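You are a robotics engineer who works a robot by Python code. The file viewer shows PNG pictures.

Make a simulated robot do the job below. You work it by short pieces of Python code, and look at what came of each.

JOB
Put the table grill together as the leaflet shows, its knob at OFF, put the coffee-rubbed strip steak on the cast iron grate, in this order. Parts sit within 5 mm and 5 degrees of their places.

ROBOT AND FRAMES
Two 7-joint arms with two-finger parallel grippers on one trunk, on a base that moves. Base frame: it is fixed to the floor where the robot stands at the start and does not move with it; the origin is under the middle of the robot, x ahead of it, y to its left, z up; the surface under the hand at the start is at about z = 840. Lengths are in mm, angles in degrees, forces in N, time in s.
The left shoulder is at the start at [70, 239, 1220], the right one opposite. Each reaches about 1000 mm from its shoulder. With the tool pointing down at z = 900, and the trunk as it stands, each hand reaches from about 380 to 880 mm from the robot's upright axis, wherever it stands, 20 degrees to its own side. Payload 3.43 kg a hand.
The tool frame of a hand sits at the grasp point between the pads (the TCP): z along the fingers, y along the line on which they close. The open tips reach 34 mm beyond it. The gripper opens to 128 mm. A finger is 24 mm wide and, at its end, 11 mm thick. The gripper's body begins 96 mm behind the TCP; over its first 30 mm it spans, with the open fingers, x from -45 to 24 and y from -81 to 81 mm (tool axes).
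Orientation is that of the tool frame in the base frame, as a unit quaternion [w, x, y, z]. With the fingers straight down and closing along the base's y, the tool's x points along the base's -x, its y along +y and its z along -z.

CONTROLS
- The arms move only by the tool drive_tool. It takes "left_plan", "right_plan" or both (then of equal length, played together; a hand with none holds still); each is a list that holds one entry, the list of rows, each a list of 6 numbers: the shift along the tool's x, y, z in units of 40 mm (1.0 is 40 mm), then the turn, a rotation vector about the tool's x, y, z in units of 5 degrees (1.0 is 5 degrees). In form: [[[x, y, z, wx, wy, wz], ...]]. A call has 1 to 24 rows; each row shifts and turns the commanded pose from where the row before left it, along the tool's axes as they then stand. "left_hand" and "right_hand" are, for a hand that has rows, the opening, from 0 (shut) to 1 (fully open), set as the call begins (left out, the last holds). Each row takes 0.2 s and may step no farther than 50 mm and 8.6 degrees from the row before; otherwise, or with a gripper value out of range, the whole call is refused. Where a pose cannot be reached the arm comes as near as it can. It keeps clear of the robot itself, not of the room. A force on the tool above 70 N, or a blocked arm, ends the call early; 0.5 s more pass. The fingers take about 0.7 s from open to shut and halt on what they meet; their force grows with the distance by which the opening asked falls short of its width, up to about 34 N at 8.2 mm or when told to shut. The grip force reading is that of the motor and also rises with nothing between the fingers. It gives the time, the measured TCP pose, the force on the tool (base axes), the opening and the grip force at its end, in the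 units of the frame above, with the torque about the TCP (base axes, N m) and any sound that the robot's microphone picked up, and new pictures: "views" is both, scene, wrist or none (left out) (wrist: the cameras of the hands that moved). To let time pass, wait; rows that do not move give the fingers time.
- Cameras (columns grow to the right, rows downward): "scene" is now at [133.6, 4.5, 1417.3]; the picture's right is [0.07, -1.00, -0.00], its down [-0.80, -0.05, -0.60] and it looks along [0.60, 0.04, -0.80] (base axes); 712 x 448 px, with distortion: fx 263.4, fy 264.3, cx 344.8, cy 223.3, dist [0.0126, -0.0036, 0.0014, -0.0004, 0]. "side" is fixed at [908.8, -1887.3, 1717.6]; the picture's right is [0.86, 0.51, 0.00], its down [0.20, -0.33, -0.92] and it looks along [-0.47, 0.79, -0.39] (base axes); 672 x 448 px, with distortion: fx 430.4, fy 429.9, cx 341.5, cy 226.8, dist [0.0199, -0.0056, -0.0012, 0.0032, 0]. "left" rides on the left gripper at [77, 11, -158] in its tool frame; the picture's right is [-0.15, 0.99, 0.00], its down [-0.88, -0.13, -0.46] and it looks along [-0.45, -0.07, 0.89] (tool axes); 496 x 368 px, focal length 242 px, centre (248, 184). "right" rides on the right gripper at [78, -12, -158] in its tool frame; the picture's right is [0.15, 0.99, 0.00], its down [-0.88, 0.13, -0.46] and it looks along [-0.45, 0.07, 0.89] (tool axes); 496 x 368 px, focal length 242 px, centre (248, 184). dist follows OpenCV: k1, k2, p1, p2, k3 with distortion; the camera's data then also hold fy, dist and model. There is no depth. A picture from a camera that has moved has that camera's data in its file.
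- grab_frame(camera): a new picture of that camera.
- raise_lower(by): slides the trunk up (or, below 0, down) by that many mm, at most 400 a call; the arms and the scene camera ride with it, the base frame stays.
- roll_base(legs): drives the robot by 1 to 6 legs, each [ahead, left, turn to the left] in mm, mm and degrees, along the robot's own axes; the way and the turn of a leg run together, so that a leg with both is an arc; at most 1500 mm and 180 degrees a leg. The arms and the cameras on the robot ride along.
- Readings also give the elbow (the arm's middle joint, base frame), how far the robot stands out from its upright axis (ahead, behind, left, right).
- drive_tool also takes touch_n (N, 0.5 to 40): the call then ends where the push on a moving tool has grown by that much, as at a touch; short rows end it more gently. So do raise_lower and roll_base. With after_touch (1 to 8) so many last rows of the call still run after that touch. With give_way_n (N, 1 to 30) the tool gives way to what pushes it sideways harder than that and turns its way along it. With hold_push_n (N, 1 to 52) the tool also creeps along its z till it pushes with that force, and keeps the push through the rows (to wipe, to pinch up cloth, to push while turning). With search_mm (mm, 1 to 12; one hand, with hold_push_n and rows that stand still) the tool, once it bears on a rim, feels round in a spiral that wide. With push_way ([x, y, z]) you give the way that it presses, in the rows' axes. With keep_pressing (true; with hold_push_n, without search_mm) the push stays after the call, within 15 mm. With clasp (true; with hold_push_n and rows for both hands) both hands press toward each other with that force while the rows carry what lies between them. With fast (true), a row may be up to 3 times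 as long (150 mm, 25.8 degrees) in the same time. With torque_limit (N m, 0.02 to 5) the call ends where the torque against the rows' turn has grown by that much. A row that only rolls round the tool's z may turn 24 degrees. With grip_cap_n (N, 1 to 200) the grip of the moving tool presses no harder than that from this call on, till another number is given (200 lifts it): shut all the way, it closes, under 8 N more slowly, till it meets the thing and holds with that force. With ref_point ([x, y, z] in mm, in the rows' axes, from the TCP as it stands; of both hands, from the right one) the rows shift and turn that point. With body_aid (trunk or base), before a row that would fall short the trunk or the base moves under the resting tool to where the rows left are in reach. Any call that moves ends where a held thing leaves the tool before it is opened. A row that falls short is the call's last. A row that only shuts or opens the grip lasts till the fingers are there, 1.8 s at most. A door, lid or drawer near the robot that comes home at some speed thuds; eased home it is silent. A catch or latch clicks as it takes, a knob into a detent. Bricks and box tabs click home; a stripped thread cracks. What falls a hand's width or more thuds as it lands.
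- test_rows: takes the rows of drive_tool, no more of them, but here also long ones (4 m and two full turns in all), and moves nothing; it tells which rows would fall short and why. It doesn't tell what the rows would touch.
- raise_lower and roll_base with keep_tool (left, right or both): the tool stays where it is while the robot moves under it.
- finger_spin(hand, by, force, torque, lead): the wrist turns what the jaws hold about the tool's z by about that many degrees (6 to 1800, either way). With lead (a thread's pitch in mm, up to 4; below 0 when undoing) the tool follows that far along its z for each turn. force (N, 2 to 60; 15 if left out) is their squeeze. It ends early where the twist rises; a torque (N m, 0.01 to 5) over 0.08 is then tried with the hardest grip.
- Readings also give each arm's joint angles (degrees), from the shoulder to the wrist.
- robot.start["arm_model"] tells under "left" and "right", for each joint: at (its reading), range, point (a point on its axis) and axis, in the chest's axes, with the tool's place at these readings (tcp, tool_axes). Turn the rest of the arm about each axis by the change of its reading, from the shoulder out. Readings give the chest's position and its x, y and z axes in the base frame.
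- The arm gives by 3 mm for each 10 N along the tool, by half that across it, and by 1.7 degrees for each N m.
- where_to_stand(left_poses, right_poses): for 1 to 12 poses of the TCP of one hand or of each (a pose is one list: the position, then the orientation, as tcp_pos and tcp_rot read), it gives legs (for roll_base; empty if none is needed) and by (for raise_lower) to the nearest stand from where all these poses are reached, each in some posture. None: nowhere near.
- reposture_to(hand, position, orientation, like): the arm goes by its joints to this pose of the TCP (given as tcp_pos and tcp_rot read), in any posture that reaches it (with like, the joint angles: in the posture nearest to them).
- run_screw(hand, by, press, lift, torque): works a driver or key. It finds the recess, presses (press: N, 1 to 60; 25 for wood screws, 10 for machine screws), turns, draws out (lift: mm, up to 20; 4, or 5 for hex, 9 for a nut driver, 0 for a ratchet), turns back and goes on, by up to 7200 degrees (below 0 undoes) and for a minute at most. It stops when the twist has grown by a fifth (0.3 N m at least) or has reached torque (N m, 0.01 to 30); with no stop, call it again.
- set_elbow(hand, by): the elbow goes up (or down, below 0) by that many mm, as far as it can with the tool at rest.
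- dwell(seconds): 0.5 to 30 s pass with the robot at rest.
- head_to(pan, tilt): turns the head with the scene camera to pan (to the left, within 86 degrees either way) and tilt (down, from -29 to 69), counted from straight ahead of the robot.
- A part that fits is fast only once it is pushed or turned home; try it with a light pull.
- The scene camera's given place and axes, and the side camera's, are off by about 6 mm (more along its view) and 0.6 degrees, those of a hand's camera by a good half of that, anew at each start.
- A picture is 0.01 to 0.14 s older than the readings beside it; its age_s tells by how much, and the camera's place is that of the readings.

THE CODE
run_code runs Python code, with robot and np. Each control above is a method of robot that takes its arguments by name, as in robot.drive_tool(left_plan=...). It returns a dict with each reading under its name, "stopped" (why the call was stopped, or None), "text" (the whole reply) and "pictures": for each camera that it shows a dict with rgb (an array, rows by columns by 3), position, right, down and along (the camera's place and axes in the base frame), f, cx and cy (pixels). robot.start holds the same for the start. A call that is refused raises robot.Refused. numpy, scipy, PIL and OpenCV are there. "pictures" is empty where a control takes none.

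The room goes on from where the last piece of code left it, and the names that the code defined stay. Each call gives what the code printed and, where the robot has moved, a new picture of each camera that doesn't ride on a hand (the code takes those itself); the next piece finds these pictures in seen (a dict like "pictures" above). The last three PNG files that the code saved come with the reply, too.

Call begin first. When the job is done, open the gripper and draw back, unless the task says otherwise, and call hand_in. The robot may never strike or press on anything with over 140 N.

Request:
begin()

```text
The code runs in /workdir/runs/start0.
time: 0.0
left_tcp_pos: [581.0, 161.9, 1132.1]
left_tcp_rot: [0.0, -0.001, 1.0, 0.0]
left_wrist_force: [1.0, 0.5, 0.2]
left_wrist_torque: [0.0, 0.04, 0.01]
left_opening: 127.9
left_grip_force: 0.1
left_joint angles: [99.1, 34.8, -79.2, 102.9, -79.0, 103.7, -109.8]
left_elbow: [434.0, 460.0, 1284.0]
right_tcp_pos: [453.0, -257.3, 1131.6]
right_tcp_rot: [-0.001, 0.0, 1.0, 0.0]
right_wrist_force: [-0.2, -0.1, 0.8]
right_wrist_torque: [0.01, -0.02, -0.01]
right_opening: 128.1
right_grip_force: 0.0
right_joint angles: [86.3, 49.7, -57.1, 127.0, -73.0, 115.1, -99.6]
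right_elbow: [370.1, -550.8, 1217.5]
trunk travel left (down, up): [-700.0, 240.0]
robot x, y, heading: [-2.8, 1.0, -0.2]
stands out: [630.0, 299.0, 532.0, 631.0]
chest position: [4.2, 0.6, 1219.8]
chest axes: [[1.0, 0.0, -0.0041], [0.0, 1.0, 0.0004], [0.0041, -0.0004, 1.0]]
head pan, tilt: [3.7, 52.6]
at 0 s; pictures: scene, side
```

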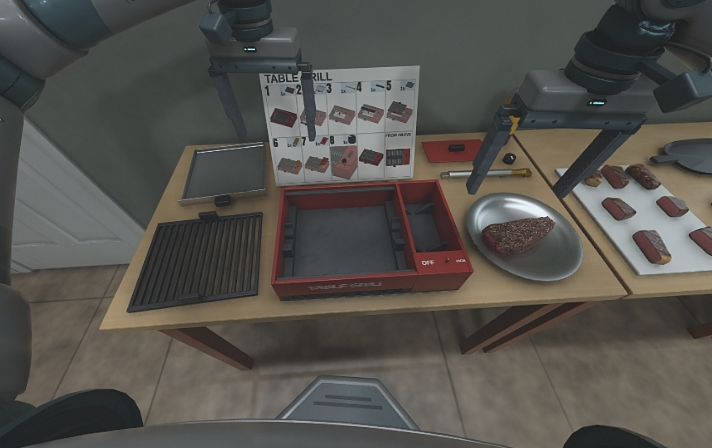

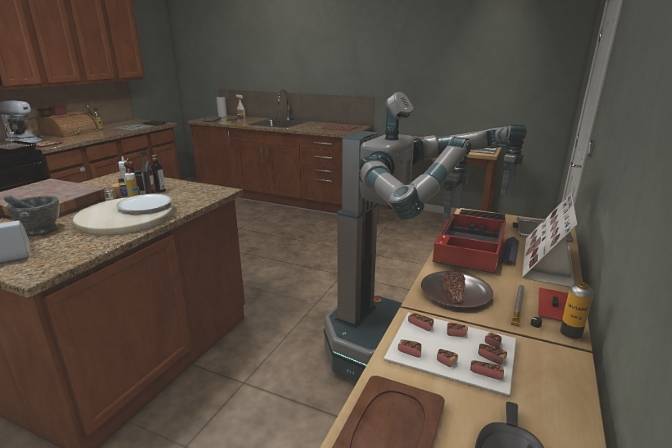

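```python
from PIL import Image
import cv2, json
print(robot.start.keys())
print(robot.start["arm_model"])
def save(pic,name,scale=1,crop=None):
    a=pic['rgb'] if isinstance(pic,dict) else pic
    if crop: a=a[crop[1]:crop[3],crop[0]:crop[2]]
    im=Image.fromarray(np.asarray(a).astype(np.uint8))
    if scale!=1: im=im.resize((int(im.width*scale),int(im.height*scale)),Image.LANCZOS)
    im.save(name)
L=robot.grab_frame(camera='left'); R=robot.grab_frame(camera='right')
print(L.keys()); print(L['text'])
for k,v in L['pictures'].items(): print(k,{a:b for a,b in v.items() if a!='rgb'})
save(L['pictures']['left'],'l.png',2); save(R['pictures']['right'],'r.png',2)
S=robot.start['pictures']['scene']
print({a:b for a,b in S.items() if a!='rgb'})
save(S,'s.png',4,(240,50,440,200))
```

```text
dict_keys(['stopped', 'text', 'time', 'left_tcp_pos', 'left_tcp_rot', 'left_wrist_force', 'left_wrist_torque', 'left_opening', 'left_grip_force', 'left_joint angles', 'left_elbow', 'right_tcp_pos', 'right_tcp_rot', 'right_wrist_force', 'right_wrist_torque', 'right_opening', 'right_grip_force', 'right_joint angles', 'right_elbow', 'trunk travel left (down, up)', 'robot x, y, heading', 'stands out', 'chest position', 'chest axes', 'head pan, tilt', 'pictures', 'arm_model'])
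{'left': {'at': [99.1, 34.81, -79.19, 102.92, -79.04, 103.71, -109.8], 'range': [[-66.0, 170.0], [-23.0, 147.0], [-147.0, 147.0], [2.0, 144.0], [-164.0, 164.0], [-115.0, 115.0], [-172.0, 172.0]], 'point': [[65.0, 163.8, 0.6], [65.0, 240.0, 0.5], [169.1, 313.3, 17.6], [429.2, 458.2, 66.5], [494.1, 372.1, 98.5], [569.3, 163.0, 153.4], [569.7, 163.0, 98.4]], 'axis': [[0.0, -1.0, 0.0004], [-0.1622, 0.0004, 0.9868], [-0.8102, -0.5709, -0.1329], [0.2649, -0.1544, -0.9518], [-0.3285, 0.9136, -0.2396], [0.9404, 0.3399, 0.0069], [-0.0075, 0.0003, 1.0]], 'slides': [False, False, False, False, False, False, False], 'tcp': [571.1, 162.9, -82.6], 'tool_axes': [[-1.0, -0.0013, -0.0075], [-0.0013, 1.0, -0.0003], [0.0075, -0.0003, -1.0]]}, 'right': {'at': [86.29, 49.72, -57.12, 127.01, -72.98, 115.11, -99.63], 'range': [[-66.0, 170.0], [-23.0, 147.0], [-147.0, 147.0], [2.0, 144.0], [-164.0, 164.0], [-115.0, 115.0], [-172.0, 172.0]], 'point': [[65.0, -162.8, 0.7], [65.0, -238.9, 0.7], [147.9, -337.0, -4.3], [363.4, -548.0, 0.5], [409.4, -461.1, 55.2], [443.4, -256.7, 152.4], [443.8, -256.7, 97.4]], 'axis': [[0.0, -1.0, 0.0004], [-0.0605, -0.0004, -0.9982], [0.6453, -0.7629, -0.0388], [-0.3626, -0.3506, 0.8635], [0.1484, 0.893, 0.4249], [-0.9859, 0.1672, -0.0071], [0.0071, -0.0006, -1.0]], 'slides': [False, False, False, False, False, False, False], 'tcp': [445.1, -256.8, -83.6], 'tool_axes': [[-1.0, -0.0001, -0.0071], [-0.0001, 1.0, -0.0006], [0.0071, -0.0006, -1.0]]}}
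dict_keys(['stopped', 'text', 'taken', 'pictures'])
taken
left {'position': array([ 504.1,  173. , 1289.9]), 'right': array([1.441e-01, 9.896e-01, 9.000e-04]), 'down': array([ 0.8807, -0.1287,  0.4559]), 'along': array([ 0.4512, -0.0649, -0.8901]), 'f': 242.4, 'cx': 248.0, 'cy': 184.0, 'age_s': 0.054}
{'position': array([ 133.6,    4.5, 1417.3]), 'right': array([ 6.520e-02, -9.979e-01, -7.000e-04]), 'down': array([-0.7957, -0.0516, -0.6035]), 'along': array([ 0.6022,  0.0399, -0.7974]), 'f': 263.4, 'cx': 344.8, 'cy': 223.3, 'fy': 264.3, 'dist': array([ 0.0126, -0.0036,  0.0014, -0.0004,  0.    ]), 'model': 'radial', 'age_s': 0.042}
at 0 s; pictures: l.png, r.png, s.png
```

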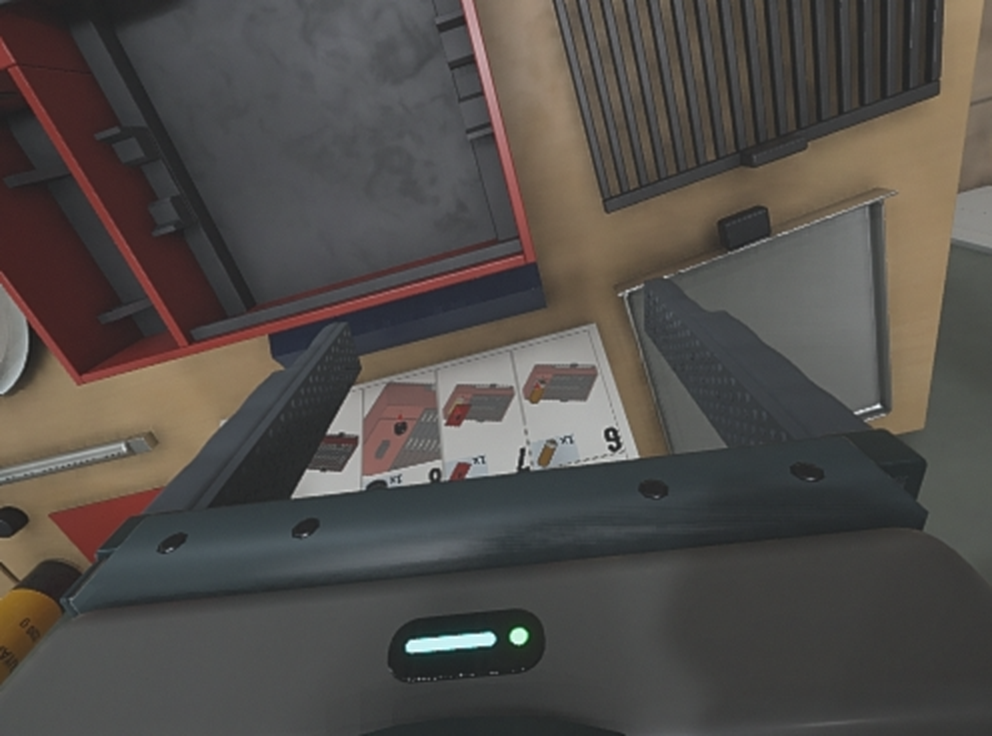

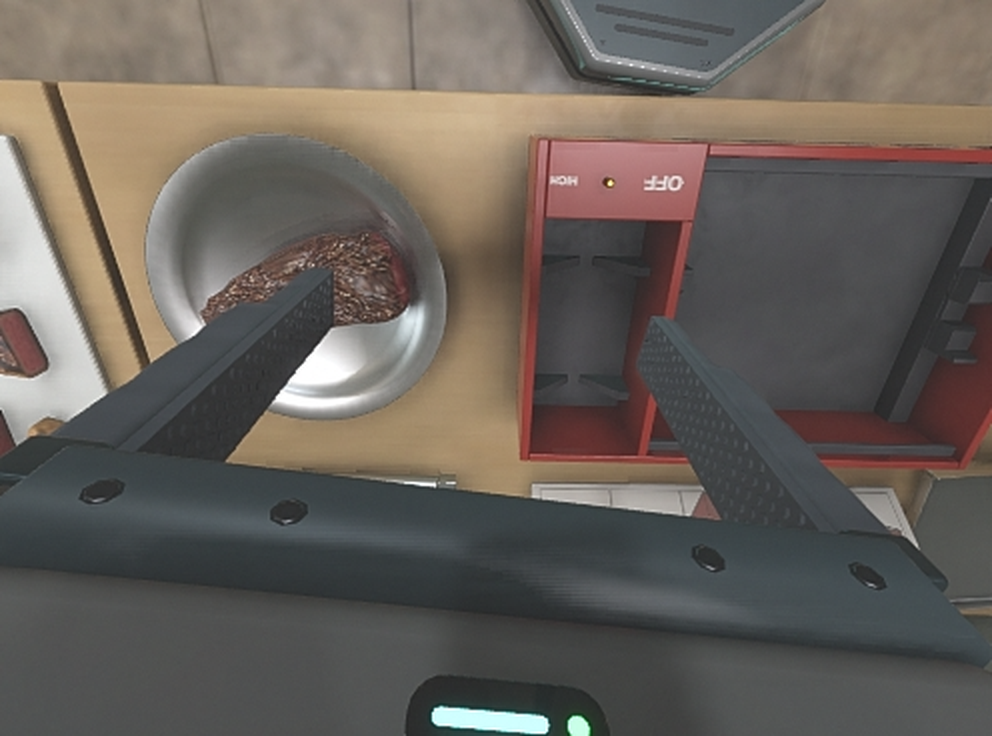

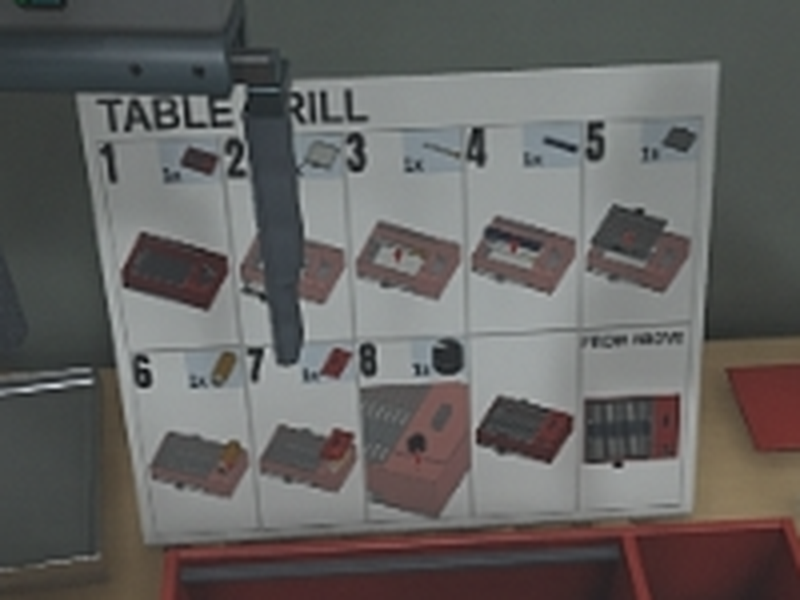

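```python
from scipy.spatial.transform import Rotation as Rot
np.set_printoptions(precision=1,suppress=True,linewidth=150)
def q2R(q): return Rot.from_quat([q[1],q[2],q[3],q[0]]).as_matrix()
def R2q(R):
    q=Rot.from_matrix(R).as_quat(); return [float(q[3]),float(q[0]),float(q[1]),float(q[2])]
def ray(pic,u,v):
    if 'dist' in pic:
        K=np.array([[pic['f'],0,pic['cx']],[0,pic['fy'],pic['cy']],[0,0,1]])
        xy=cv2.undistortPoints(np.array([[[u,v]]],float),K,np.array(pic['dist'],float))[0,0]
    else: xy=((u-pic['cx'])/pic['f'],(v-pic['cy'])/pic['f'])
    d=np.array(pic['along'])+xy[0]*np.array(pic['right'])+xy[1]*np.array(pic['down'])
    return np.array(pic['position'],float),d/np.linalg.norm(d)
def onz(pic,u,v,z):
    p,d=ray(pic,u,v); return p+d*(z-p[2])/d[2]
def proj(pic,P):
    P=np.atleast_2d(np.array(P,float))-pic['position']
    c=np.stack([P@pic['right'],P@pic['down'],P@pic['along']],1)
    if 'dist' in pic:
        K=np.array([[pic['f'],0,pic['cx']],[0,pic['fy'],pic['cy']],[0,0,1]])
        return cv2.projectPoints(c,np.zeros(3),np.zeros(3),K,np.array(pic['dist'],float))[0][:,0]
    return np.stack([pic['cx']+pic['f']*c[:,0]/c[:,2],pic['cy']+pic['f']*c[:,1]/c[:,2]],1)
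def tri(obs):
    A=np.zeros((3,3));b=np.zeros(3);rs=[]
    for pic,u,v in obs:
        p,d=ray(pic,u,v);M=np.eye(3)-np.outer(d,d);A+=M;b+=M@p;rs.append((p,M))
    X=np.linalg.solve(A,b); return X,[round(float(np.linalg.norm(M@(X-p))),1) for p,M in rs]
S0=robot.start['pictures']['scene']; D0=robot.start['pictures']['side']
L0=L['pictures']['left'];R0=R['pictures']['right']
for n,(u,v) in dict(tblFL=(100,329),tblBL=(186,146),tblFR=(628,297),tblBR=(515,131),leafBL=(276,186),leafBR=(413,178),grate=(200,260),tray=(225,172),steak=(518,235),burner=(485,174),knob=(509,159),lid=(455,151),bodyFL=(277,300),bodyFR=(460,289)).items():
    print(n,onz(S0,u,v,840))
print(tri([(S0,419,66),(D0,571,196)]))
print(tri([(S0,447,260),(R0,305,91)]))
save(D0,'d.png',3,(400,170,640,380))
save(S0,'s.png',3,(100,110,600,330))
```

```text
tblFL [261.1 527.1 840. ]
tblBL [873.  612.3 840. ]
tblFR [ 405.1 -616.8  840. ]
tblBR [1039.  -569.7  840. ]
leafBL [699.1 253.9 840. ]
leafBR [ 762.  -169.8  840. ]
grate [433.3 384.1 840. ]
tray [750.7 431.  840. ]
steak [ 561.1 -426.9  840. ]
burner [ 795.1 -400.2  840. ]
knob [ 874.8 -498.6  840. ]
lid [ 906.4 -326.6  840. ]
bodyFL [344.7 171.5 840. ]
bodyFR [ 398.  -244.2  840. ]
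(array([ 845.1, -121.5, 1163. ]), [30.4, 30.4])
(array([ 405.9, -186.5,  947.2]), [4.3, 4.3])
at 0 s; pictures: d.png, s.png
```

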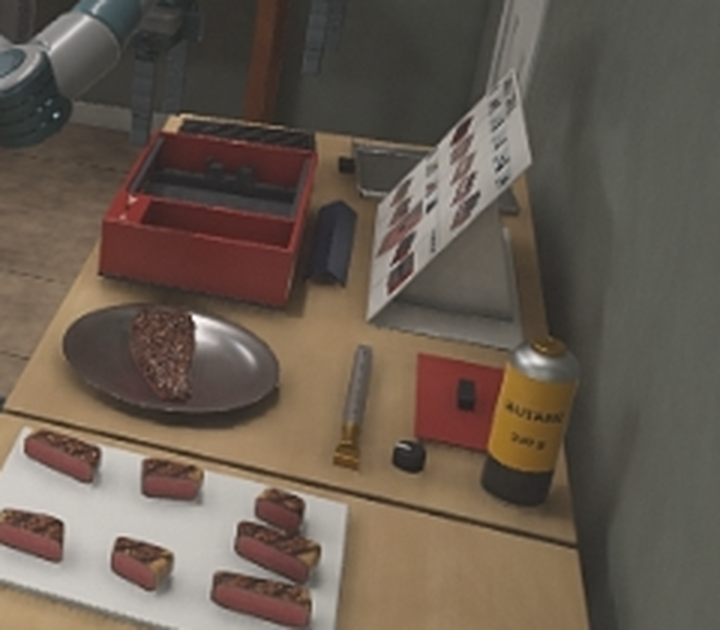

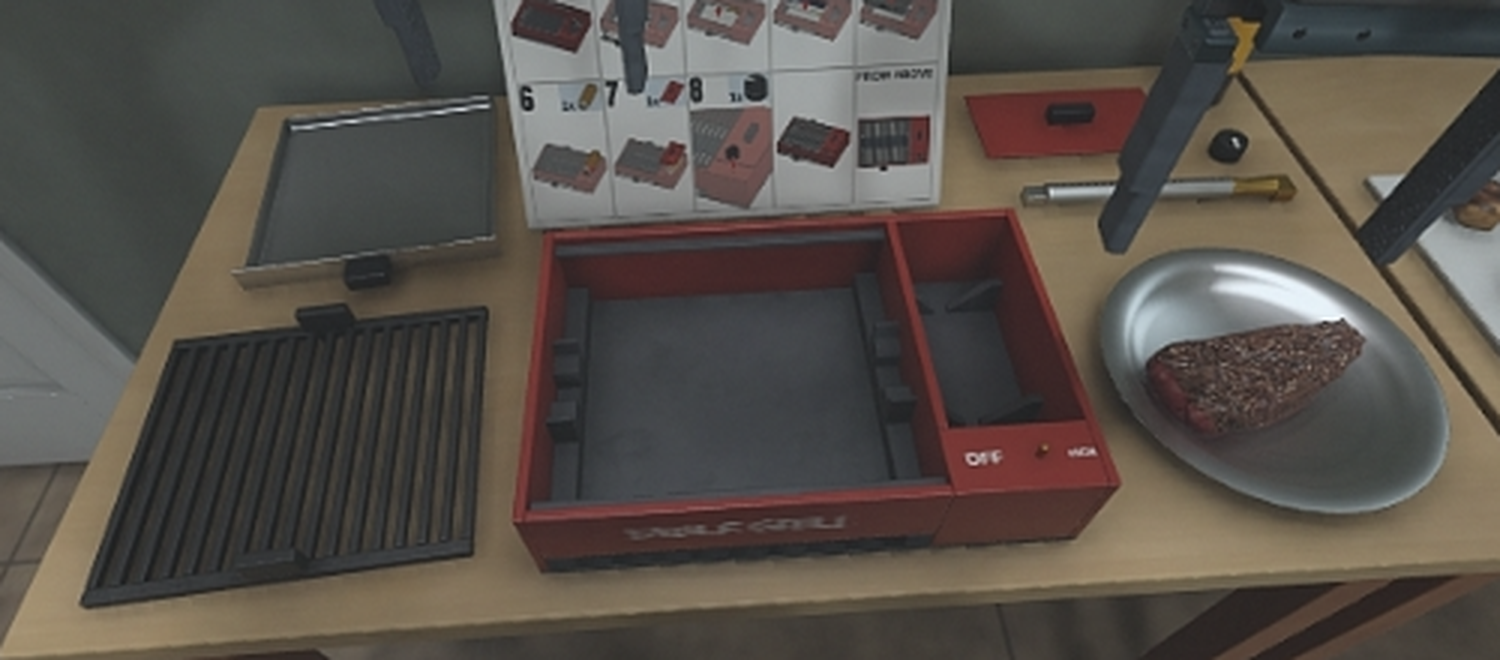

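```python
print(tri([(S0,419,66),(D0,577,224)]))
print(tri([(S0,259,72),(D0,571,193)]))
print(tri([(S0,413,178),(D0,523,276)]))
ST={}
def upd(r):
    for k,v in r.items():
        if k not in('pictures','text'): ST[k]=v
    return r
upd(robot.start)
def pose(h): return np.array(ST[h+'_tcp_pos'],float), q2R(ST[h+'_tcp_rot'])
RD=np.diag([-1.,1,-1])
def Rz(a): return Rot.from_euler('z',a,degrees=True).as_matrix()
def Ry(a): return Rot.from_euler('y',a,degrees=True).as_matrix()
def Rx(a): return Rot.from_euler('x',a,degrees=True).as_matrix()
def ori(yaw=0,pitch=0,spin=0,roll=0):
    # pitch>0: fingers tilt forward (along heading yaw); spin about the finger axis (ccw from above); roll>0 fingers tilt to the left
    return Rz(yaw)@Rx(roll)@Ry(-pitch)@Rz(spin)@RD
def mkrows(p0,R0,p1,R1,step=40,ang=7,n=None):
    rv=Rot.from_matrix(R0.T@R1).as_rotvec()
    if n is None: n=max(1,int(np.ceil(np.linalg.norm(p1-p0)/step)),int(np.ceil(np.degrees(np.linalg.norm(rv))/ang)))
    rows=[];Rp=R0
    for i in range(n):
        rows.append([float(x) for x in list(Rp.T@((p1-p0)/n)/40)+list(np.degrees(rv)/n/5)])
        Rp=Rp@Rot.from_rotvec(rv/n).as_matrix()
    return rows
def brief(h,r=None):
    p,R=pose(h)
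    print(h,'t',ST['time'],'pos',p,'z',np.round(R[:,2],3).tolist(),'y',np.round(R[:,1],3).tolist(),'F',ST[h+'_wrist_force'],'T',ST[h+'_wrist_torque'],'open',ST[h+'_opening'],'grip',ST[h+'_grip_force'],'STOP:' ,ST.get('stopped'))
    if r is not None:
        extra=[l for l in r['text'].split('\n') if not any(l.startswith(s) for s in('left_','right_','time','trunk','robot x','stands','chest','head'))]
        if extra: print('   ',extra)
def move(h,p=None,R=None,d=None,hand=None,step=40,ang=7,views=None,quiet=False,pad=0,**kw):
    p0,R0=pose(h)
    p1=p0.copy() if p is None else np.array(p,float)
    if d is not None: p1=p1+np.array(d,float)
    R1=R0 if R is None else R
    rows=mkrows(p0,R0,p1,R1,step,ang)+[[0]*6]*pad
    while rows:
        a={h+'_plan':[rows[:24]]}; rows=rows[24:]
        if hand is not None: a[h+'_hand']=hand
        if views and not rows: a['views']=views
        r=upd(robot.drive_tool(**a,**kw))
        if r['stopped']: break
    if not quiet or r['stopped']: brief(h,r)
    return r
def test(h,*poses):
    p0,R0=pose(h);rows=[]
    for p1,R1 in poses:
        p1=np.array(p1,float);rows+=mkrows(p0,R0,p1,R1,step=150,ang=25);p0,R0=p1,R1
    r=robot.test_rows(**{h+'_plan':[rows]}); print(r['text']); return r
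PICS={}
def snap(cam,name=None,scale=2,rot=True,show=True):
    p=robot.grab_frame(camera=cam)['pictures'][cam]
    name=name or cam
    PICS[name]=p
    if show: save(p,name+'.png',scale)
    return p
test('left',([620,120,1100],ori(7,35)))
```

```text
(array([ 900.5, -145.5, 1102.1]), [7.0, 7.0])
(array([ 846.1,  273.6, 1097. ]), [8.6, 8.6])
(array([ 753.5, -169. ,  844.3]), [2.8, 2.8])
every row is in reach
at 0 s; pictures: scene, side
```

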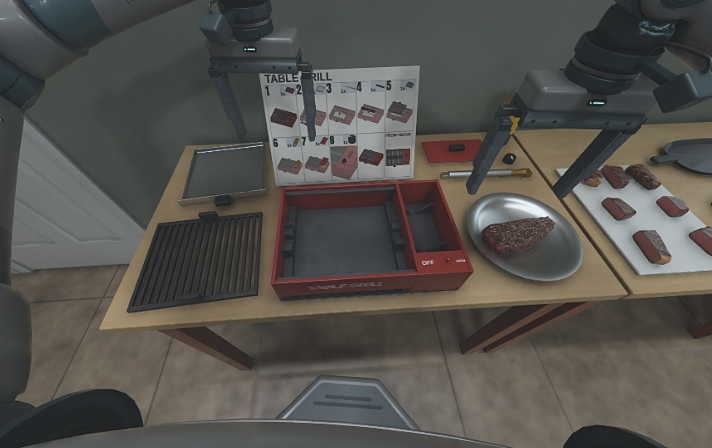

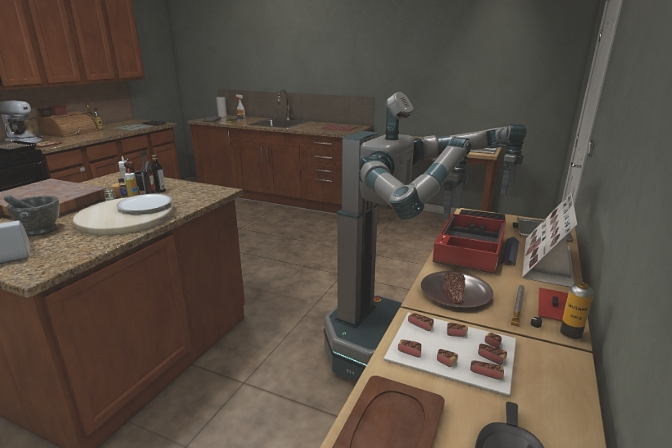

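```python
LBR=np.array([753.5,-169,844.]);LTR=np.array([900.5,-145.5,1102]);LTL=np.array([846,273.6,1099])
lu=(LTR-LTL);lu/=np.linalg.norm(lu); lv=(LBR-LTR);lv/=np.linalg.norm(lv); ln=np.cross(lv,lu); print(ln*100)
def leaf(u,v): return LTL+lu*u+lv*v
def rect(pic,O,U,V,w,h,s):
    uu,vv=np.meshgrid(np.arange(int(w*s))/s,np.arange(int(h*s))/s)
    P=O+uu[...,None]*U+vv[...,None]*V
    m=proj(pic,P.reshape(-1,3)).reshape(uu.shape+(2,)).astype(np.float32)
    return cv2.remap(np.asarray(pic['rgb']),m[...,0],m[...,1],cv2.INTER_CUBIC)
CAM={'left':np.array([77,11,-158.]),'right':np.array([78,-12,-158.])}
def leafpose(h,u,v,dist=260,pitch=42):
    R=ori(7.4,pitch)
    dirv=R@np.array([-np.sin(np.radians(14)),-0.03*(1 if h=='left' else -1),np.cos(np.radians(14))])
    cam=leaf(u,v)-dirv*dist
    p=cam-R@CAM[h]
    print('tcp',p,'tip clearance',(p+34*R[:,2]-LTL)@ln)
    return p,R
p,R=leafpose('left',130,110)
test('left',(p,R))
move('left',p,R)
pic=snap('left','lf1',show=False)
save(np.asarray(pic['rgb'])[::-1,::-1],'a.png',2)
save(rect(pic,LTL,lu,lv,300,220,4.5),'b.png')
```

```text
[-85.9 -10.8  50. ]
tcp [ 756.7  126.1 1084.1] tip clearance 52.94043930840357
every row is in reach
left t 2.8 pos [ 754.5  127.8 1085.7] z [0.661, 0.087, -0.745] y [-0.127, 0.992, 0.003] F [0.1, -1.1, 0.3] T [-0.01, -0.01, 0.0] open 127.9 grip 0.0 STOP: None
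    ["left joints allow a turn about the tool's z of: [90.0, -310.0]"]
at 3 s; pictures: scene, side, a.png, b.png
```

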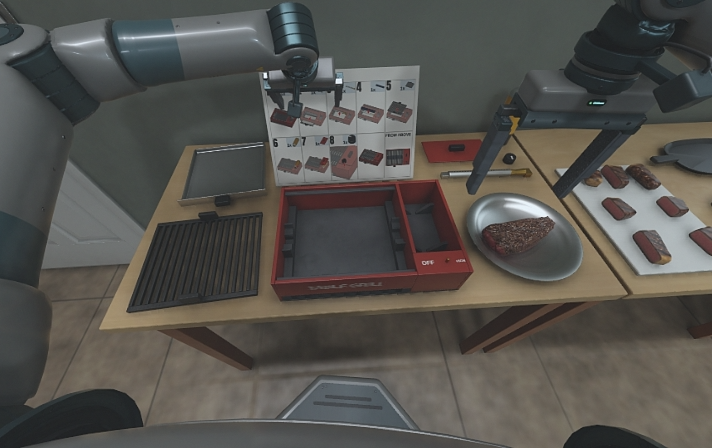

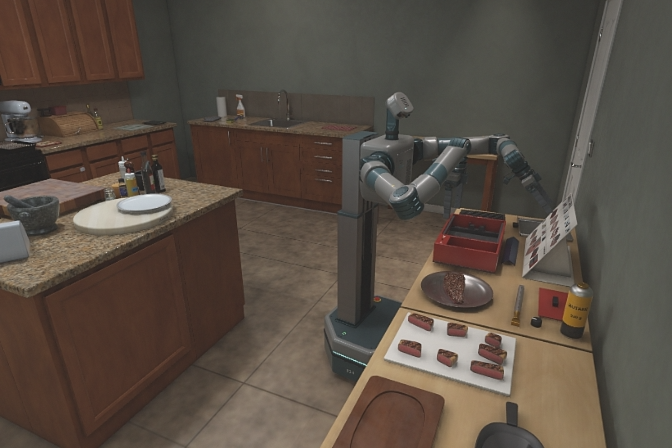

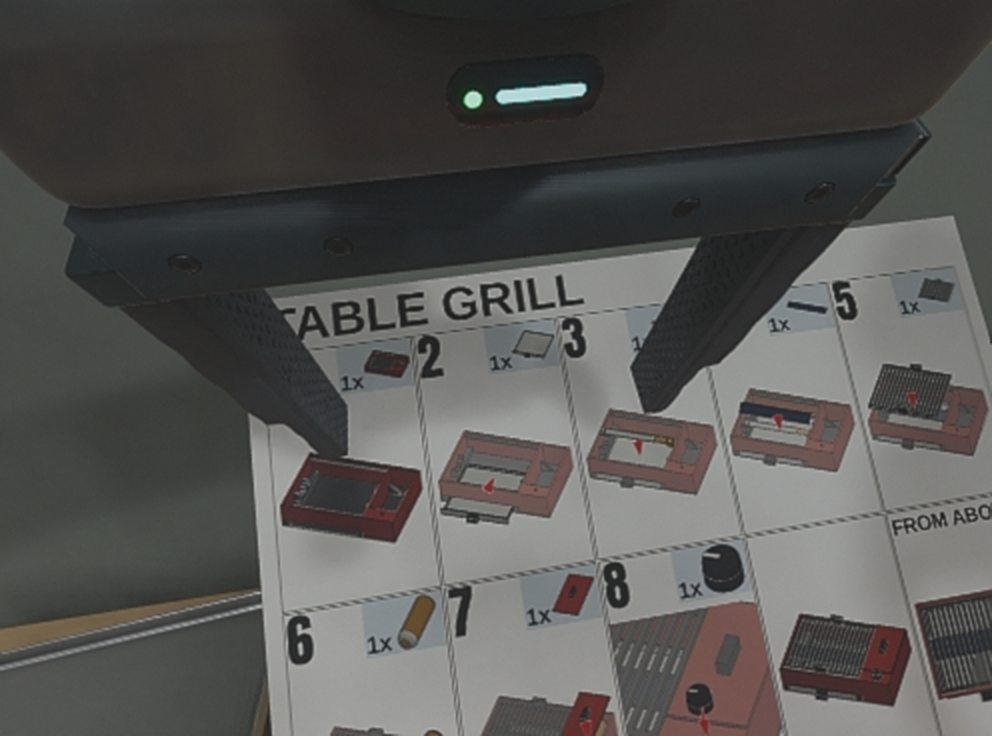

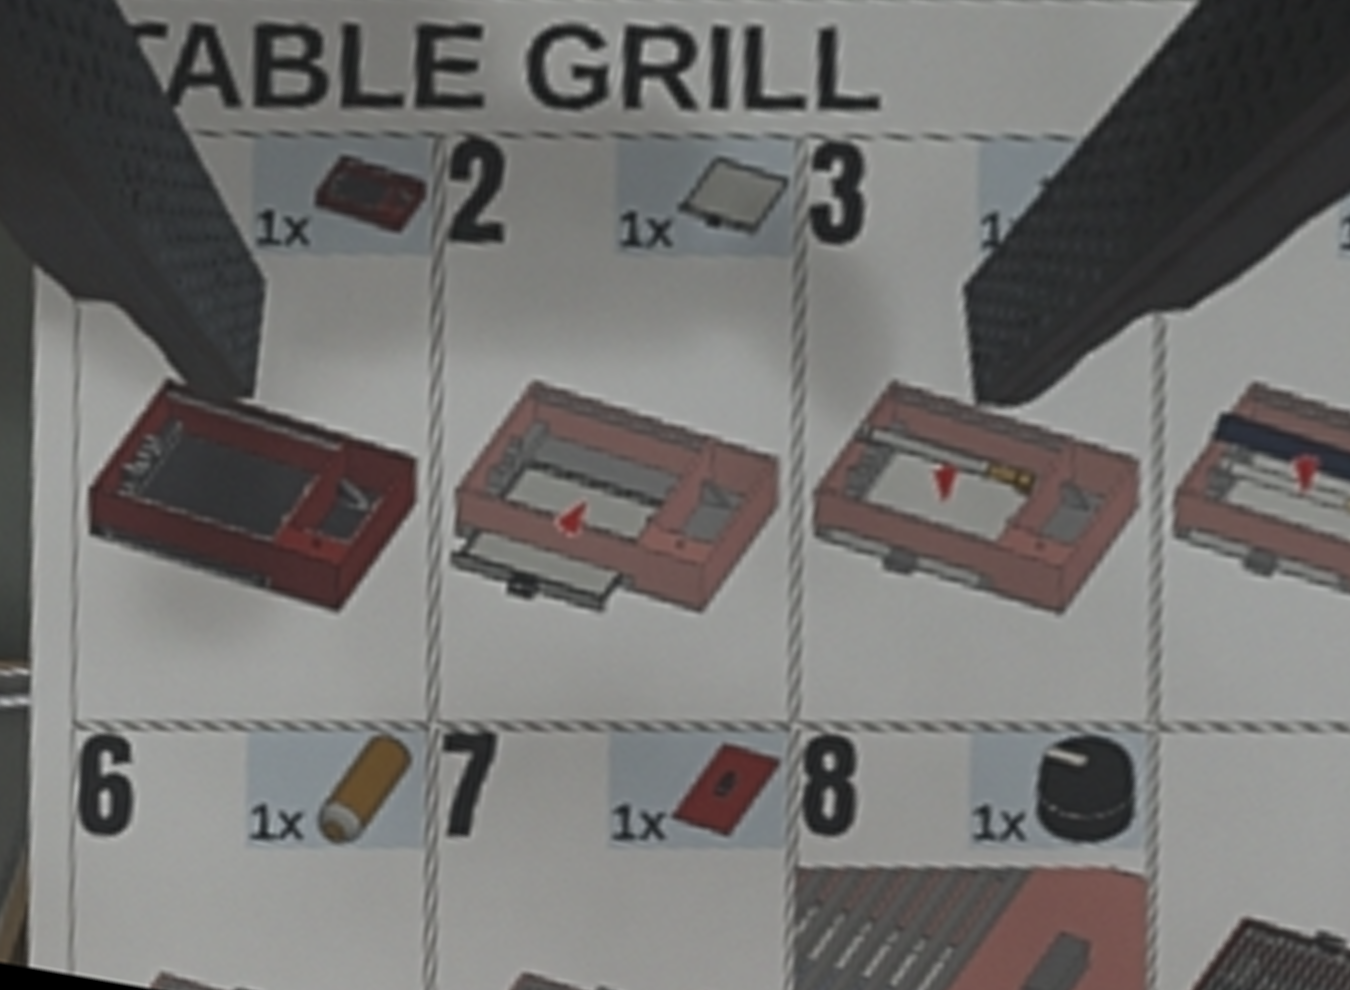

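```python
def multi(cam,n=4):
    ps=[robot.grab_frame(camera=cam)['pictures'][cam] for i in range(n)]
    p=dict(ps[0]); p['rgb']=np.mean([np.asarray(q['rgb'],float) for q in ps],0).astype(np.uint8); return p
def bright(a,g=1.5): return np.clip(np.asarray(a,float)*g,0,255).astype(np.uint8)
p,R=leafpose('left',290,100,250)
move('left',p,R)
pic=PICS['lf2']=multi('left')
save(bright(rect(pic,leaf(170,25),lu,lv,250,140,6)),'a.png')
p,R=leafpose('left',310,200,265,45)
move('left',p,R)
pic=PICS['lf3']=multi('left')
save(bright(rect(pic,leaf(170,155),lu,lv,250,140,6)),'b.png')
p,R=leafpose('left',125,200,265,45)
move('left',p,R)
pic=PICS['lf4']=multi('left')
save(bright(rect(pic,leaf(10,155),lu,lv,250,140,6)),'c.png')
```

```text
tcp [ 790.6  -31.  1088.3] tip clearance 42.96453897278866
left t 4.4 pos [ 789.6  -32.1 1088.9] z [0.669, 0.087, -0.738] y [-0.13, 0.991, -0.001] F [0.3, 0.2, -0.2] T [-0.01, 0.0, 0.0] open 127.9 grip 0.0 STOP: None
    ["left joints allow a turn about the tool's z of: [80.0, -290.0]"]
tcp [ 727.2  -60.5 1007.2] tip clearance 59.545354820484654
left t 5.6 pos [ 728.3  -61.8 1006.5] z [0.7, 0.089, -0.708] y [-0.13, 0.991, -0.004] F [-1.2, 0.1, 0.4] T [0.03, -0.02, -0.01] open 127.9 grip 0.0 STOP: None
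    ["left joints allow a turn about the tool's z of: [110.0, -280.0]"]
tcp [ 703.3  123.  1005.9] tip clearance 59.545354820484675
left t 7.2 pos [ 704.6  123.1 1005.5] z [0.7, 0.092, -0.708] y [-0.127, 0.992, 0.004] F [-0.5, 0.6, 0.7] T [-0.03, 0.02, 0.0] open 127.9 grip 0.1 STOP: None
    ["left joints allow a turn about the tool's z of: [120.0, -290.0]"]
at 7 s; pictures: scene, side, a.png, b.png, c.png
```

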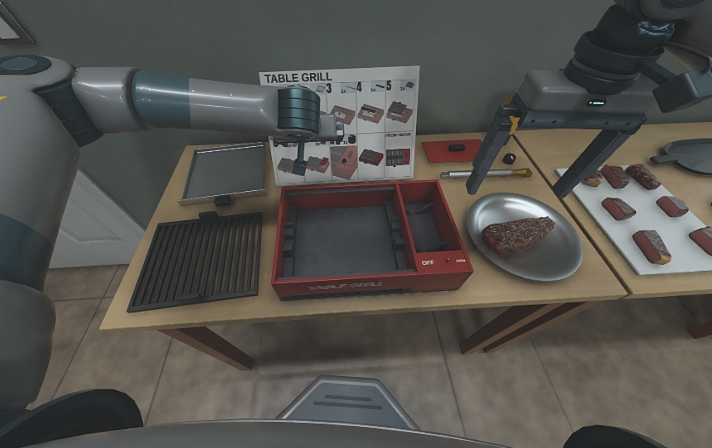

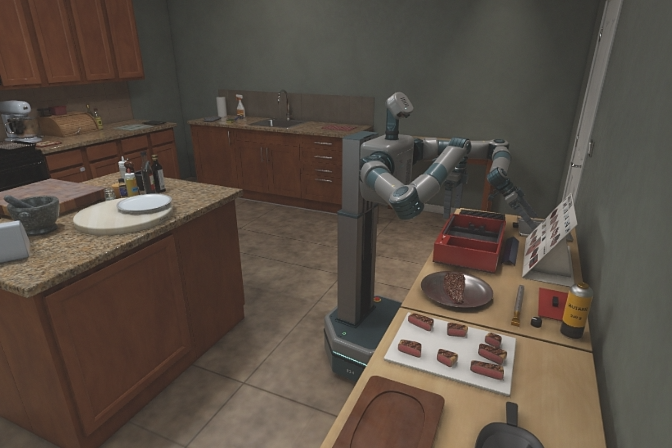

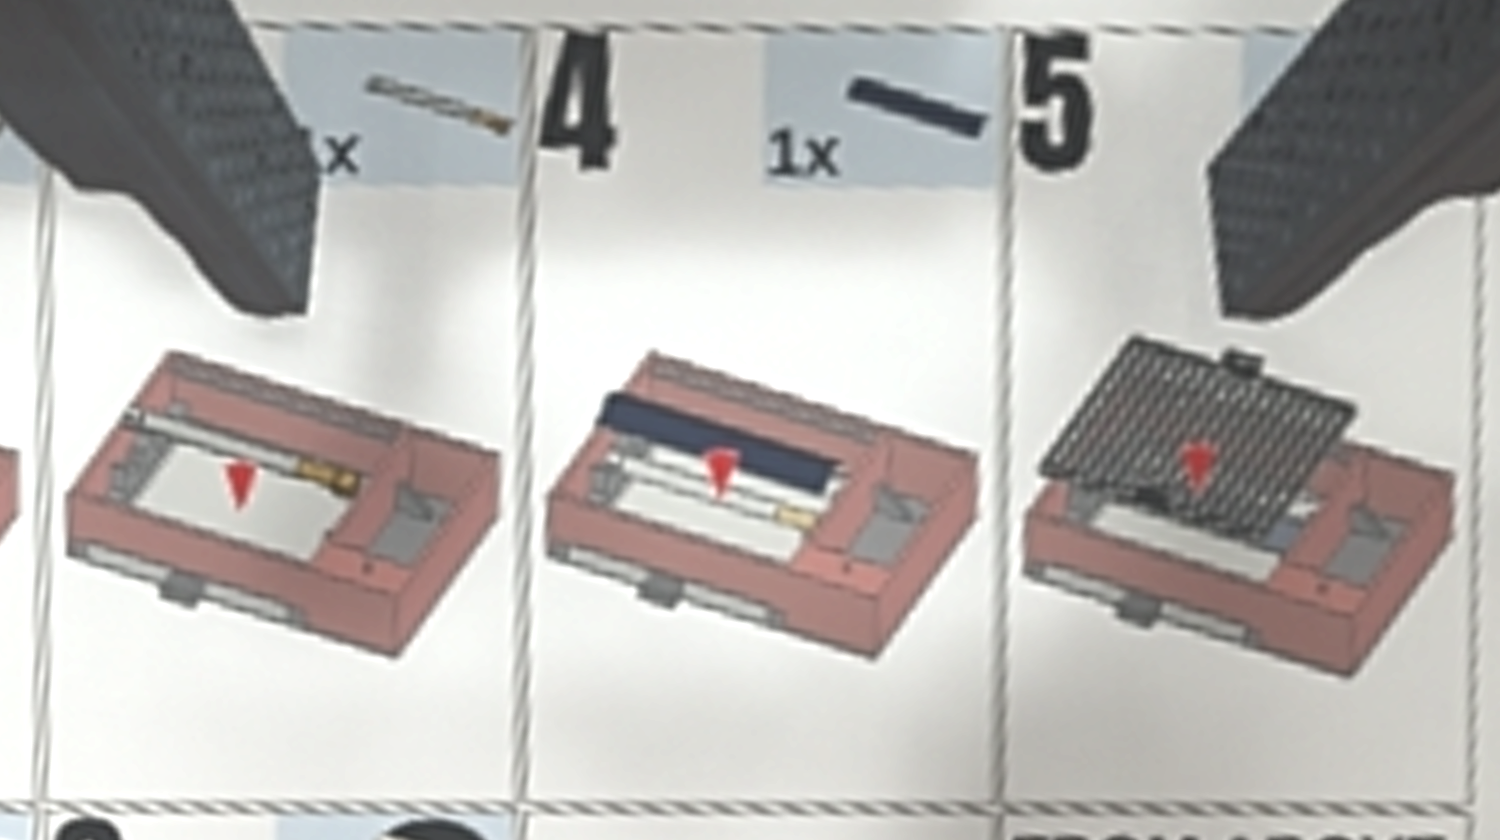

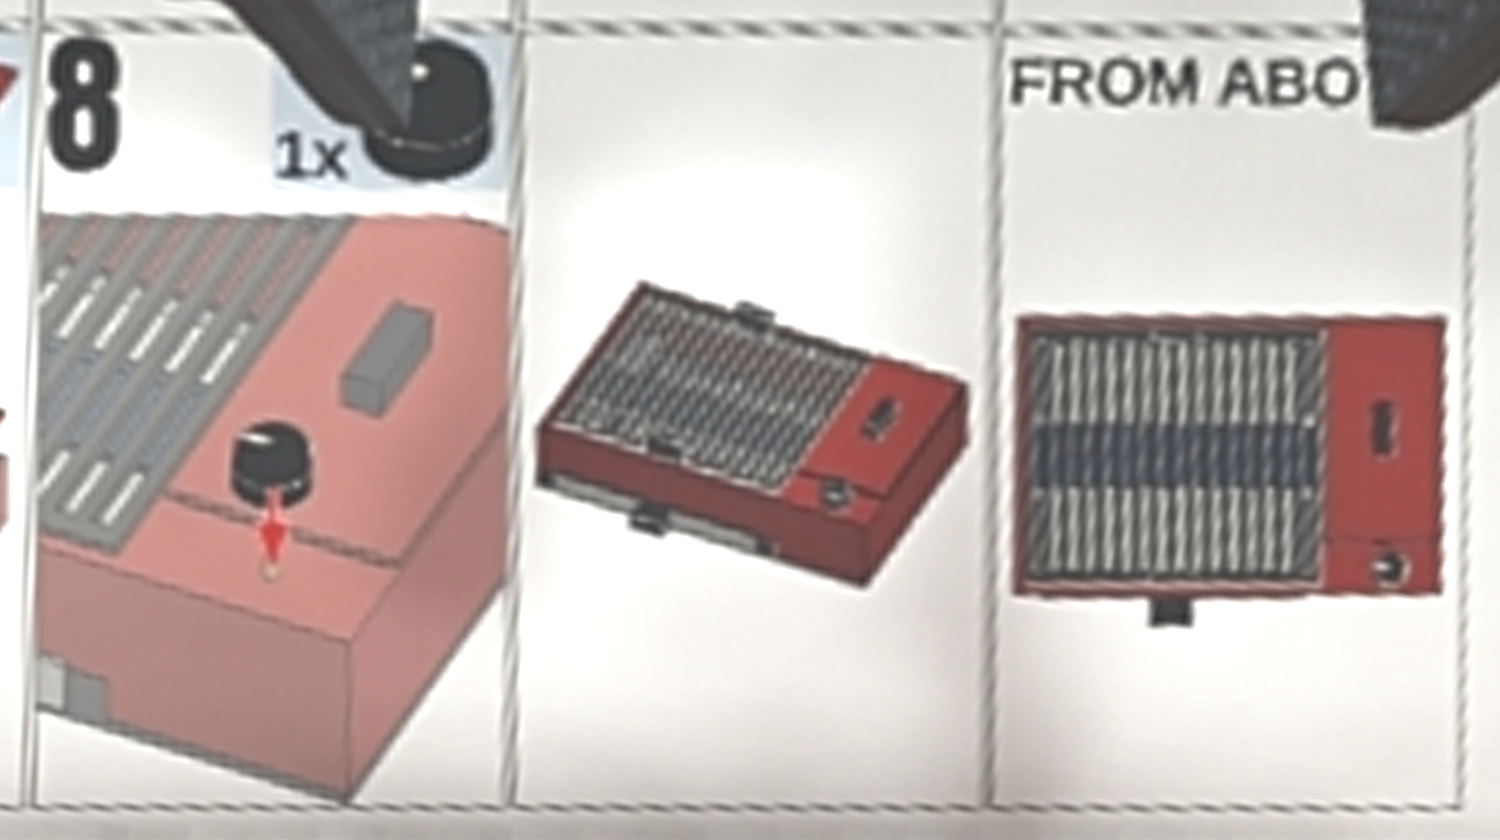

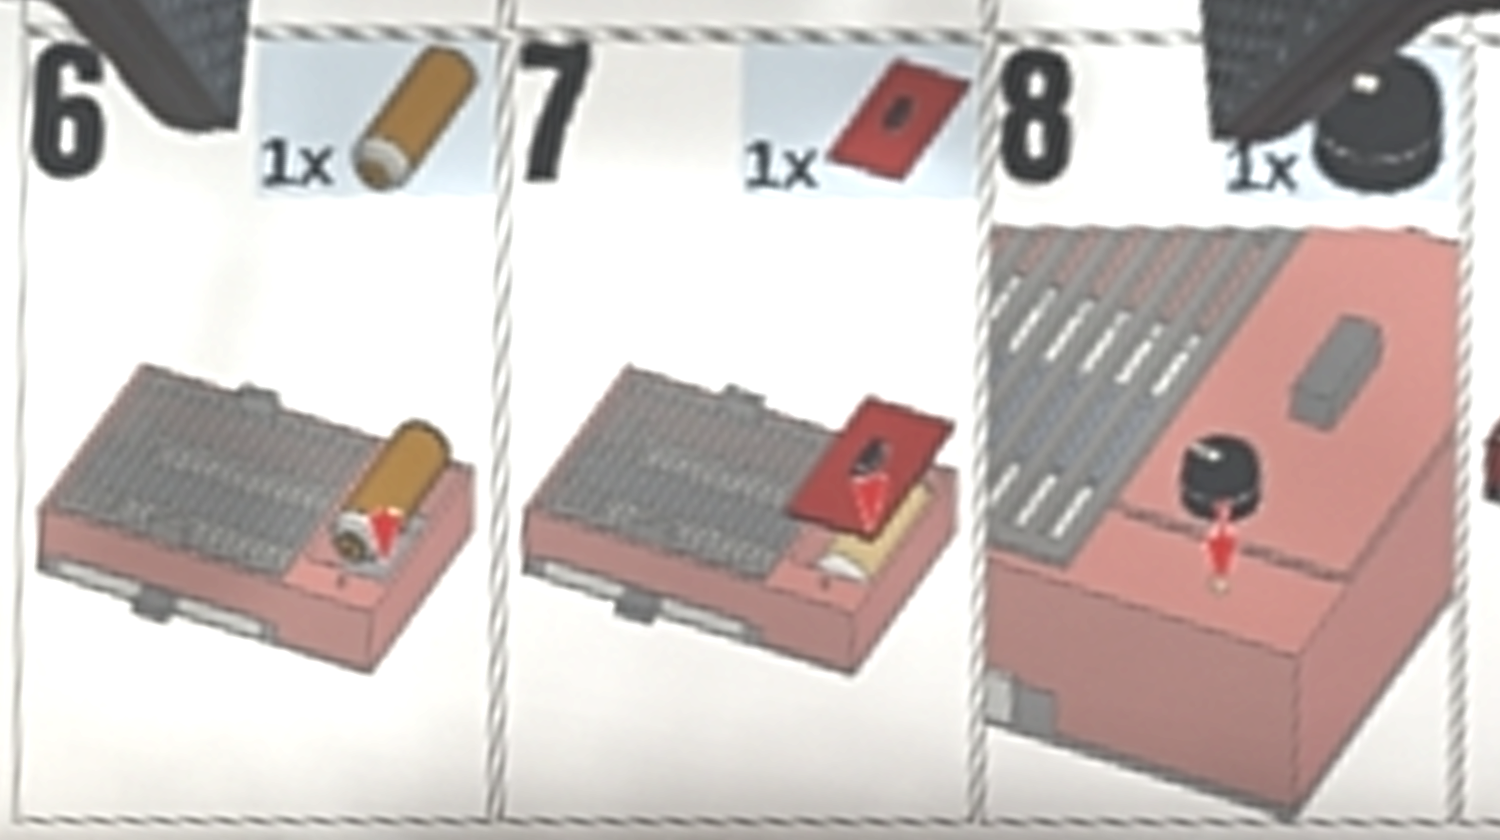

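```python
def up(pic): return np.asarray(pic['rgb'])[::-1,::-1]
def look(h,name,scale=2.5,g=1.3,n=3,flip=True):
    pic=multi(h,n); pic['tcp']=pose(h); pic['h']=h; pic['base']=ST['robot x, y, heading']; PICS[name]=pic
    save(bright(up(pic) if flip else pic['rgb'],g),name+'.png',scale); return pic
move('left',[620,123,1080],ori(7.4,20))
move('left',[540,30,1060],ori(7.4,0))
look('left','b1')
move('left',[700,90,1060],ori(7.4,-5))
look('left','b2')
move('left',[700,430,1000],ori(7.4,0))
look('left','t1')
```

```text
left t 8.8 pos [ 620.   123.2 1079. ] z [0.339, 0.041, -0.94] y [-0.127, 0.992, -0.002] F [-0.9, 0.5, 0.5] T [-0.01, 0.02, -0.03] open 127.9 grip 0.1 STOP: None
    ["left joints allow a turn about the tool's z of: [80.0, -270.0]"]
left t 10.3 pos [ 539.6   30.5 1060.7] z [-0.002, -0.0, -1.0] y [-0.13, 0.992, 0.0] F [0.3, -0.4, 0.1] T [0.03, 0.01, 0.02] open 127.9 grip 0.0 STOP: None
    ["left joints allow a turn about the tool's z of: [80.0, -260.0]"]
left t 11.9 pos [ 698.2   90.4 1062.8] z [-0.089, -0.01, -0.996] y [-0.128, 0.992, 0.002] F [-0.1, 0.5, -0.3] T [-0.03, 0.0, 0.0] open 127.9 grip 0.0 STOP: None
    ["left joints allow a turn about the tool's z of: [50.0, -310.0]"]
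left t 15.1 pos [700.3 429.2 999.3] z [0.004, 0.002, -1.0] y [-0.126, 0.992, 0.002] F [0.2, 0.1, -0.1] T [-0.01, 0.02, -0.01] open 127.9 grip 0.2 STOP: None
    ["left joints allow a turn about the tool's z of: [20.0, -320.0]"]
at 15 s; pictures: scene, side, b1.png, b2.png, t1.png
```

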